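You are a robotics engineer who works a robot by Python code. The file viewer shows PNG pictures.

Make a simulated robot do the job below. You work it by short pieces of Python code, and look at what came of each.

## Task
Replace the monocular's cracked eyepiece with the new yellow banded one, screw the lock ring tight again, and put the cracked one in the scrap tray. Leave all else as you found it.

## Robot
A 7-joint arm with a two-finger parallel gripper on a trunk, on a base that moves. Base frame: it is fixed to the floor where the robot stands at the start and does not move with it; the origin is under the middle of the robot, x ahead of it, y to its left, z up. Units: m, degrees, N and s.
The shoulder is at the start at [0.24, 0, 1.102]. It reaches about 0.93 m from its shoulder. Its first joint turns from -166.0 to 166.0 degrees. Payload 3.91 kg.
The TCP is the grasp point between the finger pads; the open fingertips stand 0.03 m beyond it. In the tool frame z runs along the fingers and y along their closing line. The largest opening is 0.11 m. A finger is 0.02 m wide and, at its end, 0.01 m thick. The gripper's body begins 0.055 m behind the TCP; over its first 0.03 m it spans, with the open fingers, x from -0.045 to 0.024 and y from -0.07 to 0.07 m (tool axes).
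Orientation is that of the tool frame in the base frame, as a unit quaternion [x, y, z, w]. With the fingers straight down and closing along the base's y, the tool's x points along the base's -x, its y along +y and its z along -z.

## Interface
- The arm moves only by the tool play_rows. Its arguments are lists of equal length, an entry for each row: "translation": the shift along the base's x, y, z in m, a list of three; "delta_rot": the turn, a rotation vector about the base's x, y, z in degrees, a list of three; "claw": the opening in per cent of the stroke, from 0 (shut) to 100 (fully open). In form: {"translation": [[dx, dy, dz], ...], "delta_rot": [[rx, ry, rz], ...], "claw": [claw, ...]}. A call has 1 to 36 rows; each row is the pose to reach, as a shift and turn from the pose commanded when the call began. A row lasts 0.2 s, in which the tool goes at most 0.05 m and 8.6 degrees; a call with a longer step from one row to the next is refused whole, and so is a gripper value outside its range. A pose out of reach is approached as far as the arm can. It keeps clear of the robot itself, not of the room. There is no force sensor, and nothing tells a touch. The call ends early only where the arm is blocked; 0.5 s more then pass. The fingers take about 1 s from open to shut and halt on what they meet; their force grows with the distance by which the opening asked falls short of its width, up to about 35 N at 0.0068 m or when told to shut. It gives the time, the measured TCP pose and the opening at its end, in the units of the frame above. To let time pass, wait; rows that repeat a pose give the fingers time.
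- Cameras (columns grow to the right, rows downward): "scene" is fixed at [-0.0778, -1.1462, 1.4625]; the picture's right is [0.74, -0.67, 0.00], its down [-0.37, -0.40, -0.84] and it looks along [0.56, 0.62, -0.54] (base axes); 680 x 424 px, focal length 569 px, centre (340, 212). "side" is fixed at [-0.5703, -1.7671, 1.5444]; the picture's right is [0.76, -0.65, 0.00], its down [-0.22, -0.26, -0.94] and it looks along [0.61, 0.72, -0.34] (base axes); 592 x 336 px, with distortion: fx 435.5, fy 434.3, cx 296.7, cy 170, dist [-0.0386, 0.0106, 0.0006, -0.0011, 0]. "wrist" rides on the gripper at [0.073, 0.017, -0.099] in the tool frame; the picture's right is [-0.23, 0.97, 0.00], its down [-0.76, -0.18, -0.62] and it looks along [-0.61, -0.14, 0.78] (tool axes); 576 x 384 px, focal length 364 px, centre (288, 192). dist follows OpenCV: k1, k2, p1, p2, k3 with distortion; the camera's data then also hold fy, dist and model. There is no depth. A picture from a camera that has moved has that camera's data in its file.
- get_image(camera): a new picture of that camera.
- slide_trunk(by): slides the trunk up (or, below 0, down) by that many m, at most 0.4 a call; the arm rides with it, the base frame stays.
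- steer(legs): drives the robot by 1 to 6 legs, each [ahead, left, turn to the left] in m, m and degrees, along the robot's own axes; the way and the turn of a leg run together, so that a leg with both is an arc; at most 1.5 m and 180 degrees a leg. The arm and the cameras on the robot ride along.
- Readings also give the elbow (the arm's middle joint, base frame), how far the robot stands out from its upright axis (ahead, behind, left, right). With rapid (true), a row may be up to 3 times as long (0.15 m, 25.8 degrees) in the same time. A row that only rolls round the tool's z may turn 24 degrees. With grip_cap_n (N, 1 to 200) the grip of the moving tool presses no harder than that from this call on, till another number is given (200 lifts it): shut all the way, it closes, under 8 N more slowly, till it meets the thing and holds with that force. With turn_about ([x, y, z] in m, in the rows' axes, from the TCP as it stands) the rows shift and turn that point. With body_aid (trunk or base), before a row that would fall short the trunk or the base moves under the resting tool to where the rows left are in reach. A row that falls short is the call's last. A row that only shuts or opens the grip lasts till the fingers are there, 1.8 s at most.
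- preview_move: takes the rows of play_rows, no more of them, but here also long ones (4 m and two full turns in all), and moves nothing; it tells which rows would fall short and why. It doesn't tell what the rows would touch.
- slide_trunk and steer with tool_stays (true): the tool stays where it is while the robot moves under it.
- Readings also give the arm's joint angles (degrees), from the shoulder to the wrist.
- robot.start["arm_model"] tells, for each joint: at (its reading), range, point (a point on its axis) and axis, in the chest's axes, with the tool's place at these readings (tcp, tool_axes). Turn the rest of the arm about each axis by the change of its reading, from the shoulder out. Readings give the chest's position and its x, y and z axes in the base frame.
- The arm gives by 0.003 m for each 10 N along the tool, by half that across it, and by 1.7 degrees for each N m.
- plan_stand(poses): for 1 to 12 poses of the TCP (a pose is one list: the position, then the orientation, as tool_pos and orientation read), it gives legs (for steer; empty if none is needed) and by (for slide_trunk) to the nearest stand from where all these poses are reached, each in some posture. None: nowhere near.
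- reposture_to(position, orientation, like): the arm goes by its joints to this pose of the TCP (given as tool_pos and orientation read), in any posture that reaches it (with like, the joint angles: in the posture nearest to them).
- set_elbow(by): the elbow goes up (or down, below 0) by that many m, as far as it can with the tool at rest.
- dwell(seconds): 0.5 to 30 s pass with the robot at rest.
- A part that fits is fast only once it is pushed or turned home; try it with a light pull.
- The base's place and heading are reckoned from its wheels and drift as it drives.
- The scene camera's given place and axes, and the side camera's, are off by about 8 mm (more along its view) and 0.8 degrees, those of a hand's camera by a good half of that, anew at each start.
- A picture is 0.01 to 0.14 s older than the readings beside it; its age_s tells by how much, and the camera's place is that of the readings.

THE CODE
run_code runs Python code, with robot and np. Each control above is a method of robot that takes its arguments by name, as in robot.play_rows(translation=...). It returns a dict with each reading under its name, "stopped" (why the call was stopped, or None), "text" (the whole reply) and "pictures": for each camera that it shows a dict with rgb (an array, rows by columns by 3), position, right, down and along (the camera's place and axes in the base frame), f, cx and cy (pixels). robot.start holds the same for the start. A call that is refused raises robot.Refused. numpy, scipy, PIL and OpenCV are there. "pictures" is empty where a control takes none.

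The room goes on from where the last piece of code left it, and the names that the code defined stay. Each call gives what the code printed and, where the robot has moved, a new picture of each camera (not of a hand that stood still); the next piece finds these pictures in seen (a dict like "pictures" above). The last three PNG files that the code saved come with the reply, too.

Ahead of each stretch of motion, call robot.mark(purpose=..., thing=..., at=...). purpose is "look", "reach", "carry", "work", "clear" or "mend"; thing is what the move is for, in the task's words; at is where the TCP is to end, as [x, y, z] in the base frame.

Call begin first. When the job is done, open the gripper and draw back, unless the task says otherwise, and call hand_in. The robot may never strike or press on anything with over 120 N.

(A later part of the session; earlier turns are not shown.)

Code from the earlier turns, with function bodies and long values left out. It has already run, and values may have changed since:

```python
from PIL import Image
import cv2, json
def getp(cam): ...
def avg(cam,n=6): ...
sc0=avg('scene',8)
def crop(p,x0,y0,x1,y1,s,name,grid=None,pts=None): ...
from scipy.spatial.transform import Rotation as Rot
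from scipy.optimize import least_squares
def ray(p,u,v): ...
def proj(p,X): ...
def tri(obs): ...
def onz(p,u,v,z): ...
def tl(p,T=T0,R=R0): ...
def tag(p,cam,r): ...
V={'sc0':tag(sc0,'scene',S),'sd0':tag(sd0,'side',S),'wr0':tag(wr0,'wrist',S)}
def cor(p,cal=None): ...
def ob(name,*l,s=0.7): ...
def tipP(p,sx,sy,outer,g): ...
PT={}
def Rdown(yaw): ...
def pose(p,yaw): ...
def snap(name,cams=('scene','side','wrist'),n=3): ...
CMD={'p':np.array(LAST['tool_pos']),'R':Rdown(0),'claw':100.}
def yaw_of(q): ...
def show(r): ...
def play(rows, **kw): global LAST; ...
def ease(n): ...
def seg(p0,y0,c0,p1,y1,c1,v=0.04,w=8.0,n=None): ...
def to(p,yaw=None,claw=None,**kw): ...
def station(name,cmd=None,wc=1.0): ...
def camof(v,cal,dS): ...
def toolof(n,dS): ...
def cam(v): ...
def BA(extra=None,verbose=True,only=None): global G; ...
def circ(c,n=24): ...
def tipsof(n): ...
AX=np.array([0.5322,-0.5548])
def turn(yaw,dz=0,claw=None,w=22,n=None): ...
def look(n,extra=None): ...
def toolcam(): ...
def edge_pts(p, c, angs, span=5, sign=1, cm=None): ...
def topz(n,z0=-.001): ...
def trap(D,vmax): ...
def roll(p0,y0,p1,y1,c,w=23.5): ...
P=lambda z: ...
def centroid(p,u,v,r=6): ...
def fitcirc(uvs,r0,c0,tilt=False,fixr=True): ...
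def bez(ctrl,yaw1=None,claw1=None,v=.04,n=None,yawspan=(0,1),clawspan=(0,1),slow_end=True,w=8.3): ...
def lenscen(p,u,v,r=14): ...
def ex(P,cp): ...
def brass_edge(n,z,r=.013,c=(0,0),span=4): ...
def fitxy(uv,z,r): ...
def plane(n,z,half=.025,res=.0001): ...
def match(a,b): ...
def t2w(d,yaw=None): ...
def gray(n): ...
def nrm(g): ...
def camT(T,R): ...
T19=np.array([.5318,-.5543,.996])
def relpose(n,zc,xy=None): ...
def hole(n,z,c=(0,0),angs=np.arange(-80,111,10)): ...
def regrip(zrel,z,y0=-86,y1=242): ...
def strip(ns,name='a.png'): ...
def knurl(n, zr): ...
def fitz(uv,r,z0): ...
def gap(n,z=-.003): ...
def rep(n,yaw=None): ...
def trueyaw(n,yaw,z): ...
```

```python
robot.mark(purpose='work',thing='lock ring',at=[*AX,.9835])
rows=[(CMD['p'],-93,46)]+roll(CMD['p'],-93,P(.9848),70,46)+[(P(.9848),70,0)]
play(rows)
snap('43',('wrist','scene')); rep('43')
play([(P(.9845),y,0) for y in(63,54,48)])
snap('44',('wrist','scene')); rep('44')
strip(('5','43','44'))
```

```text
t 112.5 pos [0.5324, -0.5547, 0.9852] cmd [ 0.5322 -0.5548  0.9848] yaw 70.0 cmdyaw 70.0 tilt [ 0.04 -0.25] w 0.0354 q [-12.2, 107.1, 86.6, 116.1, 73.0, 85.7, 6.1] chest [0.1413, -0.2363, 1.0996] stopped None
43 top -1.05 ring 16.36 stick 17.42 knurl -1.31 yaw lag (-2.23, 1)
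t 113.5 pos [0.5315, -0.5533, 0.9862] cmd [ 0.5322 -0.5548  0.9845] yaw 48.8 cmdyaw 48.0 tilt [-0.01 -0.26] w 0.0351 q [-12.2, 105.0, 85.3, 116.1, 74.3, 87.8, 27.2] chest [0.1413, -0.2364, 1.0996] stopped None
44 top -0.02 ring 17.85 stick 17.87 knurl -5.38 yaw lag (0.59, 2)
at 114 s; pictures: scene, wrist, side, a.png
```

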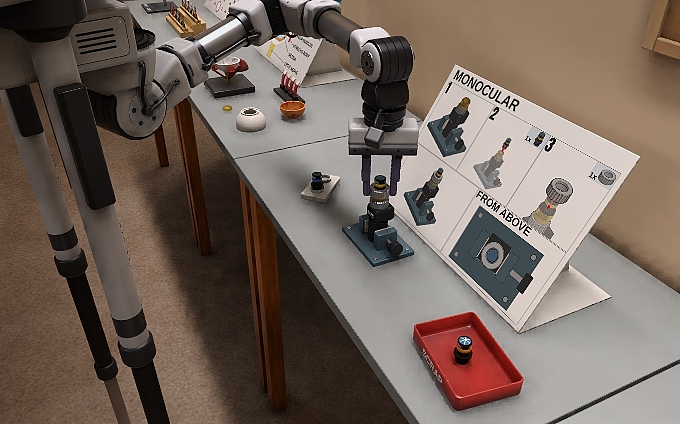

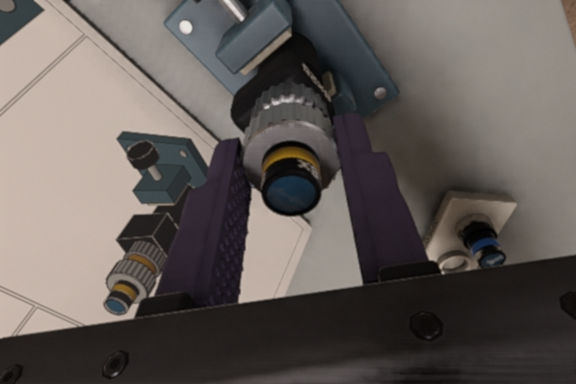

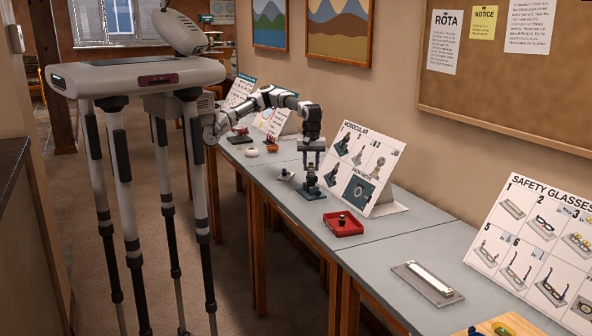

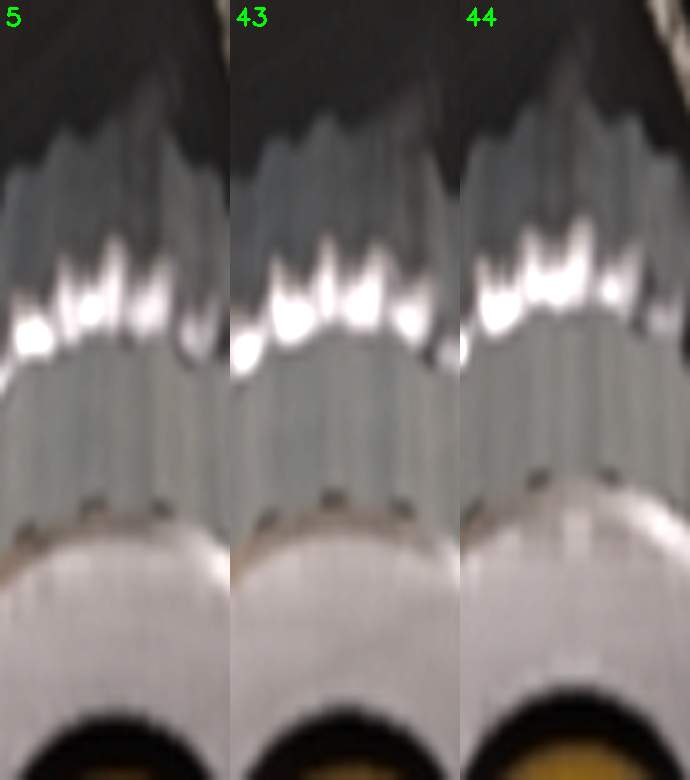

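```python
play([(P(.9843),y,0) for y in(44,40)])
snap('45',('wrist','scene')); rep('45')
strip(('43','44','45'))
ims=[]
for n in('0','5','43','44','45'):
    a=V['sc'+n]['rgb'][172:210,366:393]; a=cv2.resize(a,None,fx=10,fy=14,interpolation=cv2.INTER_NEAREST); a=np.clip(a.astype(float)*1.4,0,255).astype(np.uint8)
    cv2.putText(a,n,(5,25),0,.8,(0,255,0),2); ims.append(a)
Image.fromarray(np.hstack(ims)).save('b.png')
crop(V['wr45'],190,60,400,250,5,'c.png',10)
```

```text
t 114.3 pos [0.5316, -0.5534, 0.9862] cmd [ 0.5322 -0.5548  0.9843] yaw 41.0 cmdyaw 40.0 tilt [0. 0.] w 0.0345 q [-12.2, 104.2, 84.9, 116.2, 74.9, 88.3, 34.7] chest [0.1412, -0.2363, 1.0997] stopped None
45 top 0.06 ring 17.92 stick 17.85 knurl 3.18 yaw lag (0.98, 2)
at 114 s; pictures: scene, wrist, side, a.png, b.png, c.png
```

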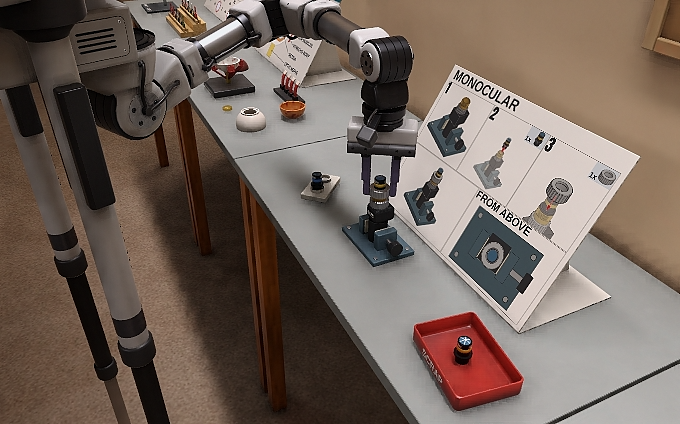

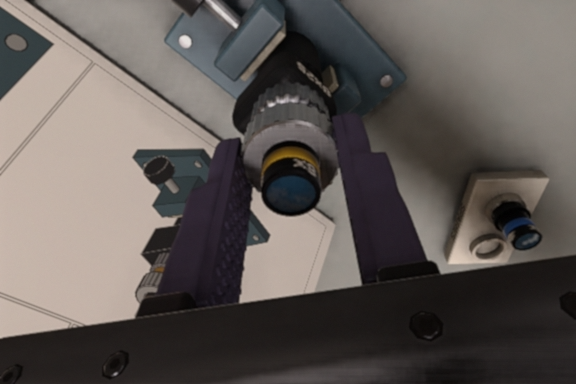

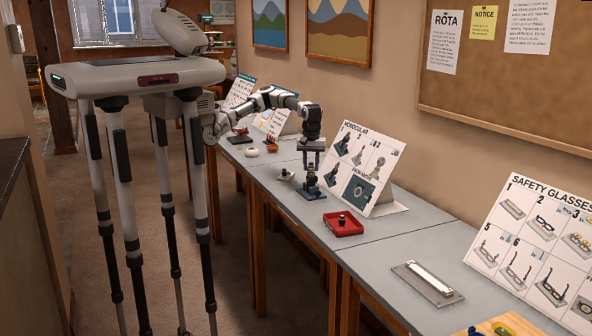

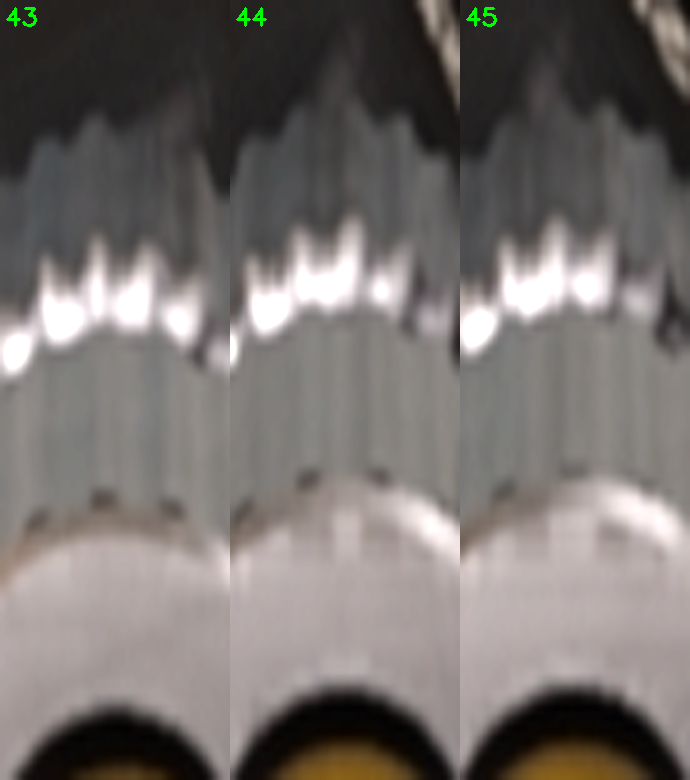

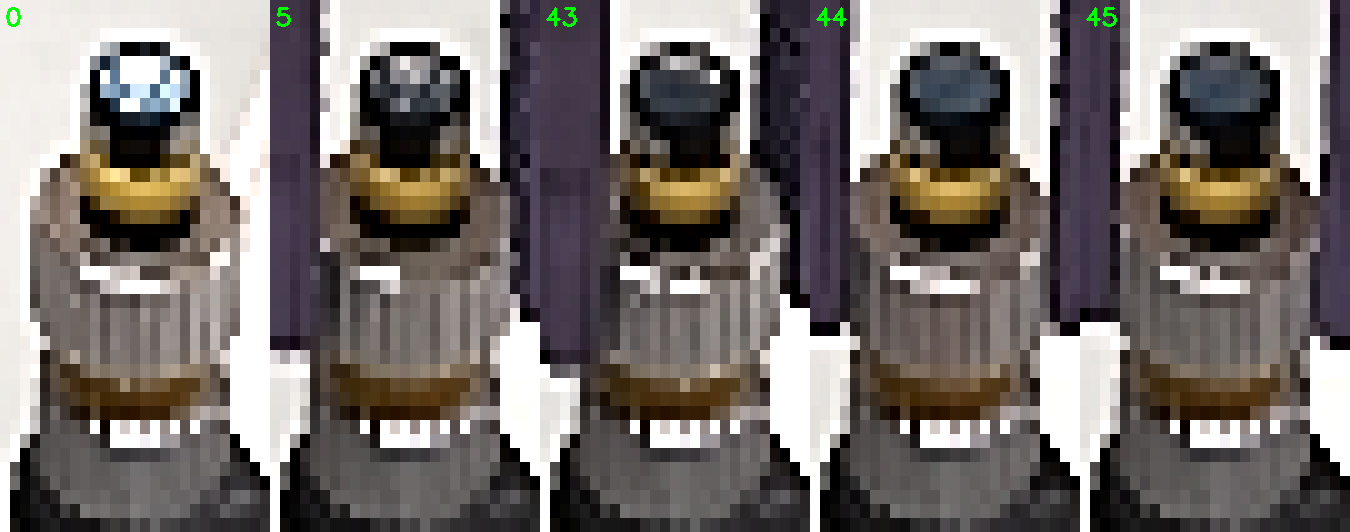

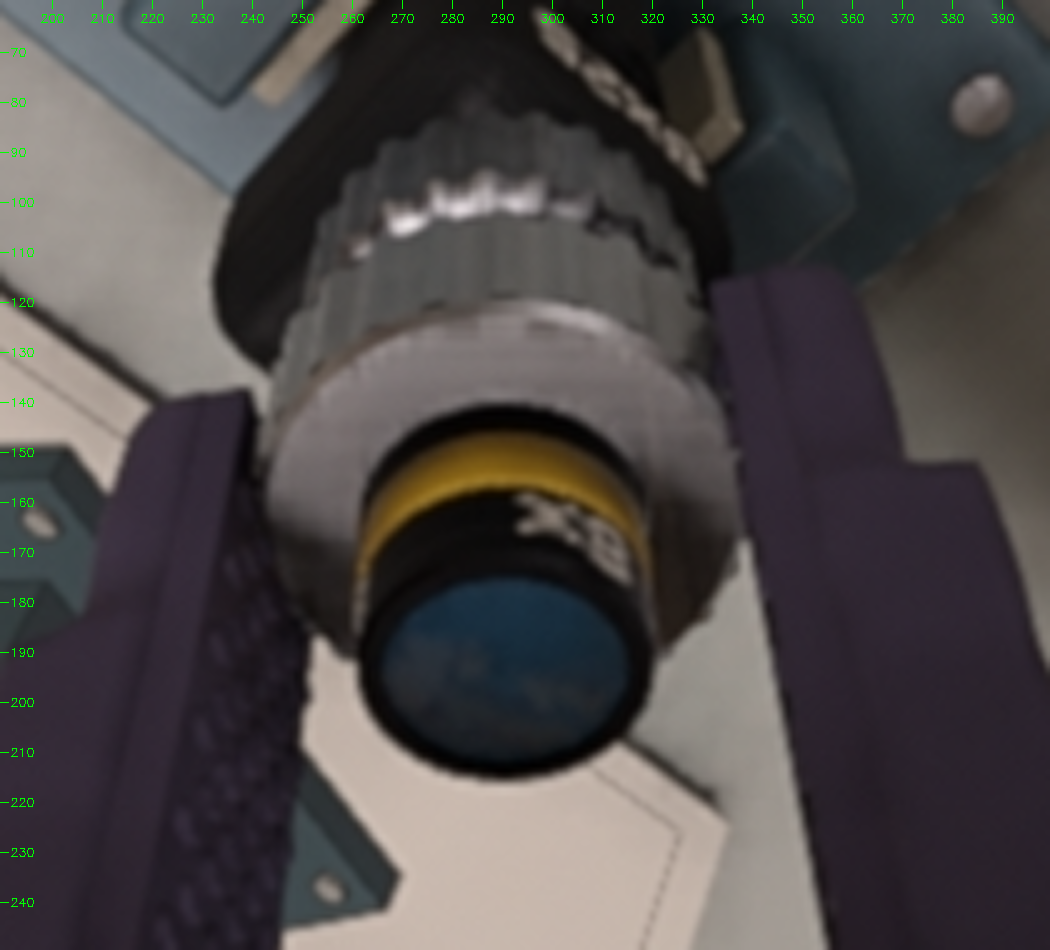

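```python
robot.mark(purpose='work',thing='lock ring',at=[*AX,.9885])
play([(P(.9865),41,0),(P(.9888),41,0)])
snap('46',('wrist','scene')); rep('46')
```

```text
t 114.9 pos [0.5316, -0.5534, 0.9862] cmd [ 0.5322 -0.5548  0.9888] yaw 41.0 cmdyaw 41.0 tilt [0. 0.] w 0.0345 q [-12.2, 104.3, 84.8, 116.2, 74.8, 88.4, 34.6] chest [0.1417, -0.2366, 1.0993] stopped None
46 top 0.08 ring 17.90 stick 17.82 knurl 3.66 yaw lag (-0.03, 2)
at 115 s; pictures: scene, wrist, side
```

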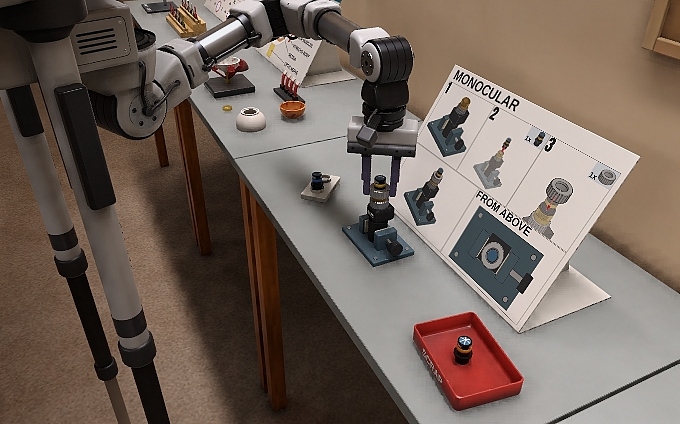

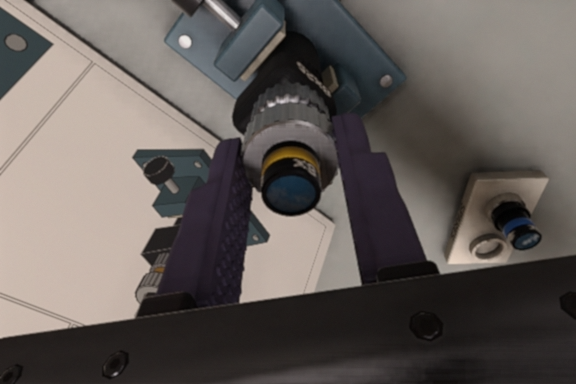

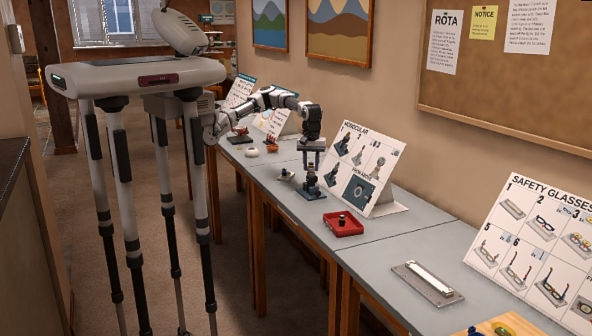

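```python
END=[.42,-.60,1.09]
robot.mark(purpose='clear',thing='lock ring',at=END)
rows=[(CMD['p'].copy(),41,50)]
CMD['claw']=50
rows+=bez([[*AX,1.06],[.52,-.56,1.09],END],claw1=100,clawspan=(0,.7),v=.045)
play(rows)
snap('47')
crop(V['sc47'],290,150,530,420,4,'a.png')
d=np.abs(V['sc47']['rgb'].astype(int)-sc0['rgb'].astype(int)).max(2)
Image.fromarray(np.clip(d*3,0,255).astype(np.uint8)).resize((1360,848)).save('b.png')
```

```text
t 117.2 pos [0.4206, -0.5995, 1.0916] cmd [ 0.42 -0.6   1.09] yaw 41.1 cmdyaw 41.0 tilt [-0.11 -0.04] w 0.1099 q [1.0, 111.6, 72.7, 114.3, 63.3, 95.8, 18.9] chest [0.1403, -0.2354, 1.1014] stopped None
at 117 s; pictures: scene, wrist, side, a.png, b.png
```

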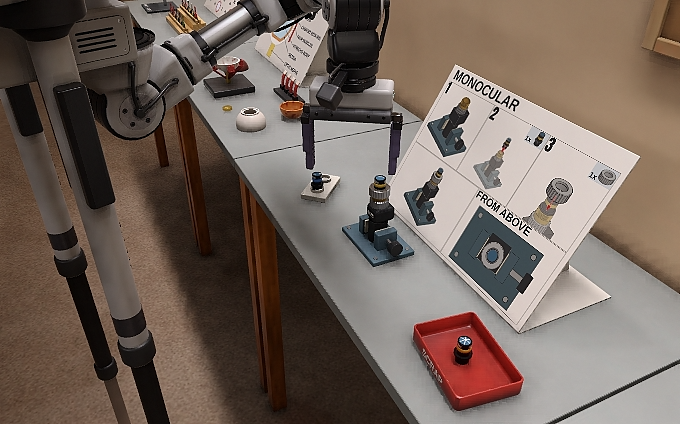

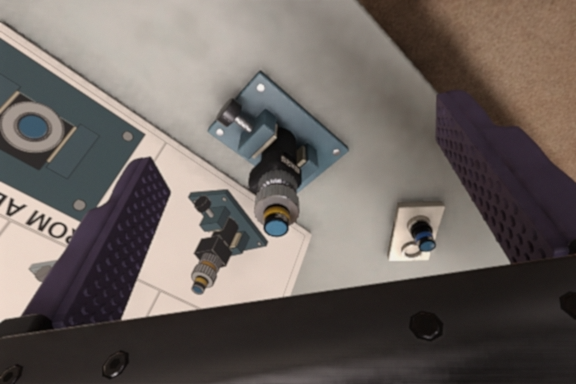

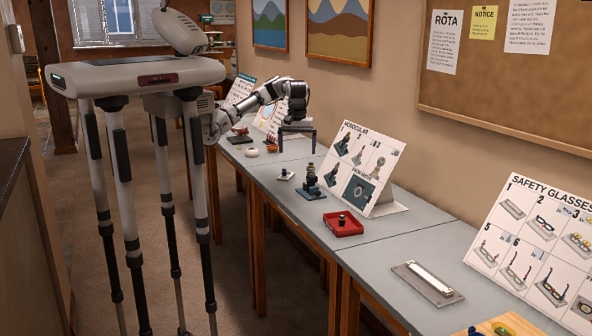

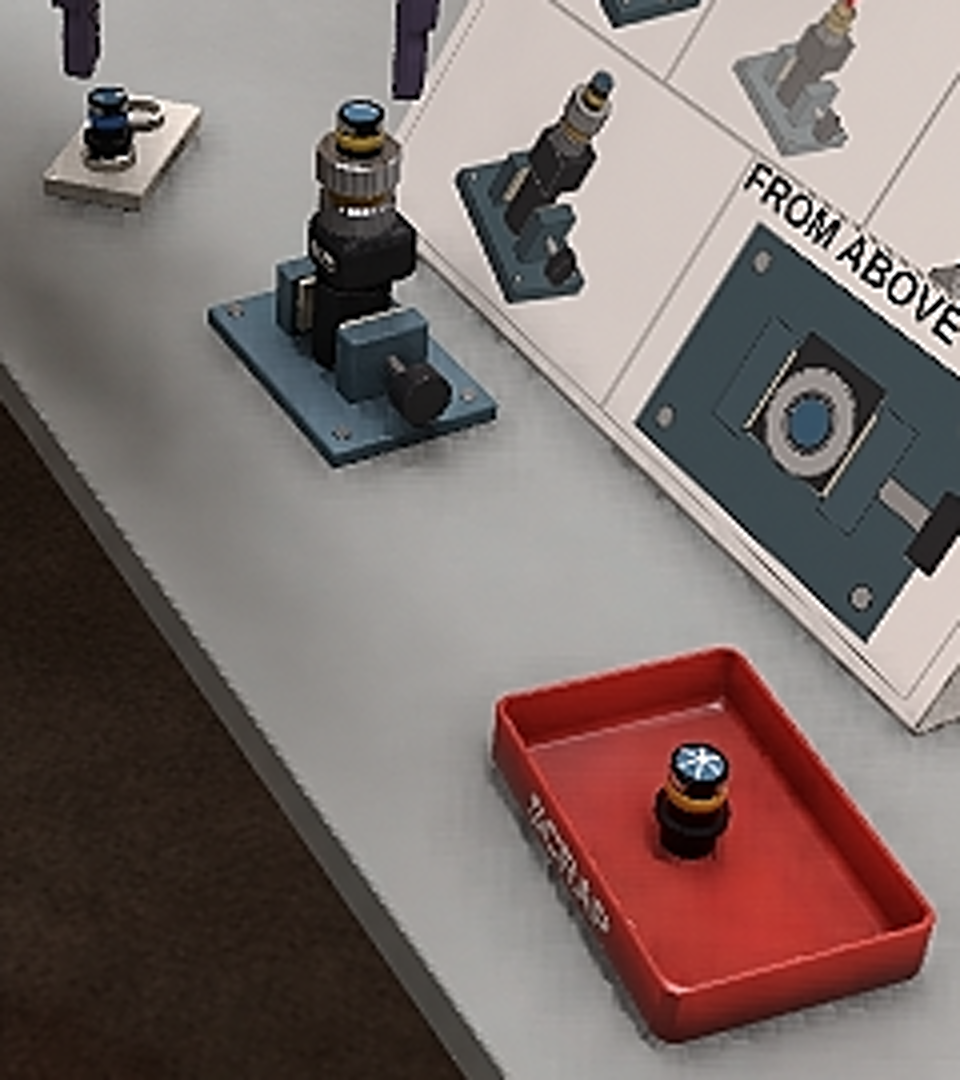

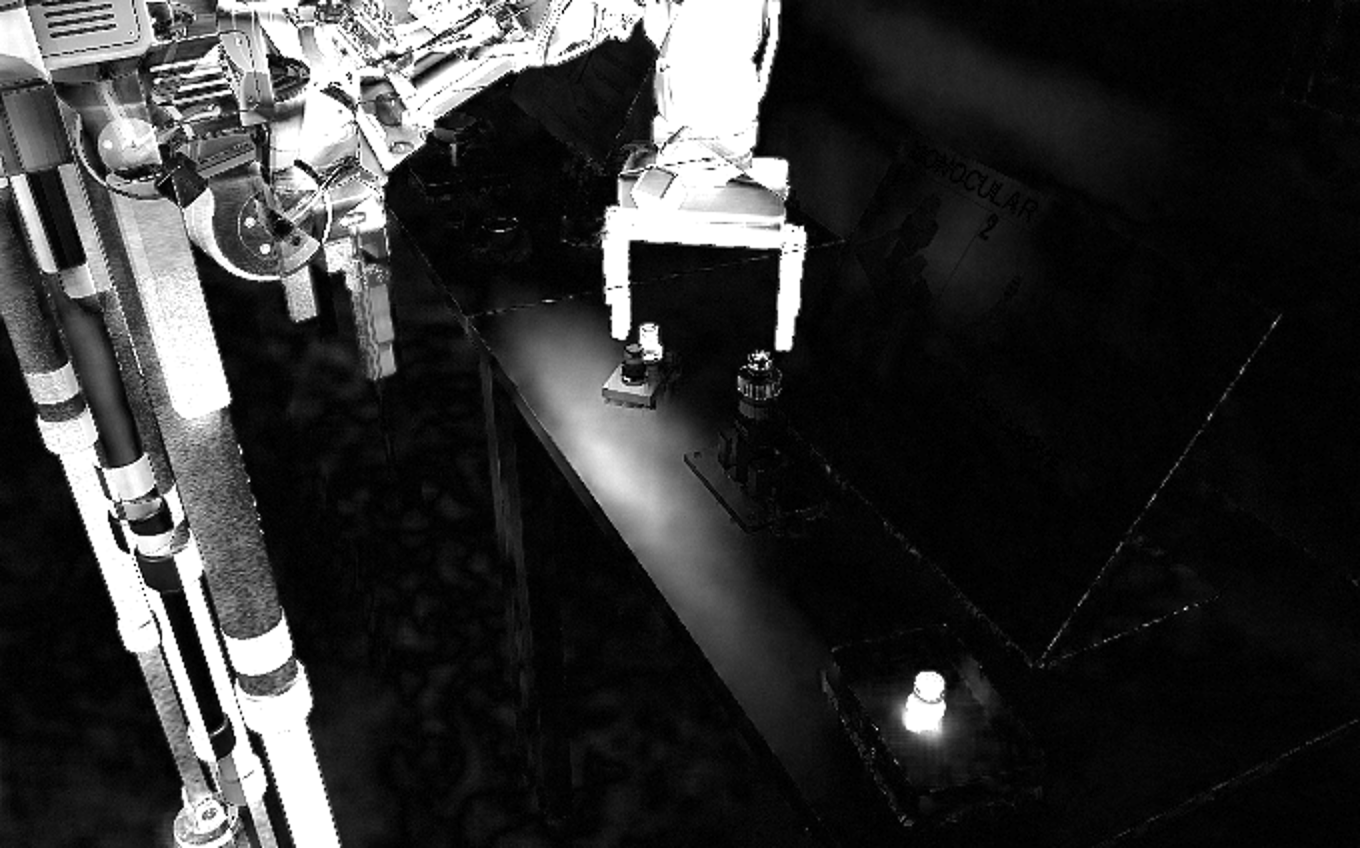

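Request:
hand_in()

```text
Handed in.
```

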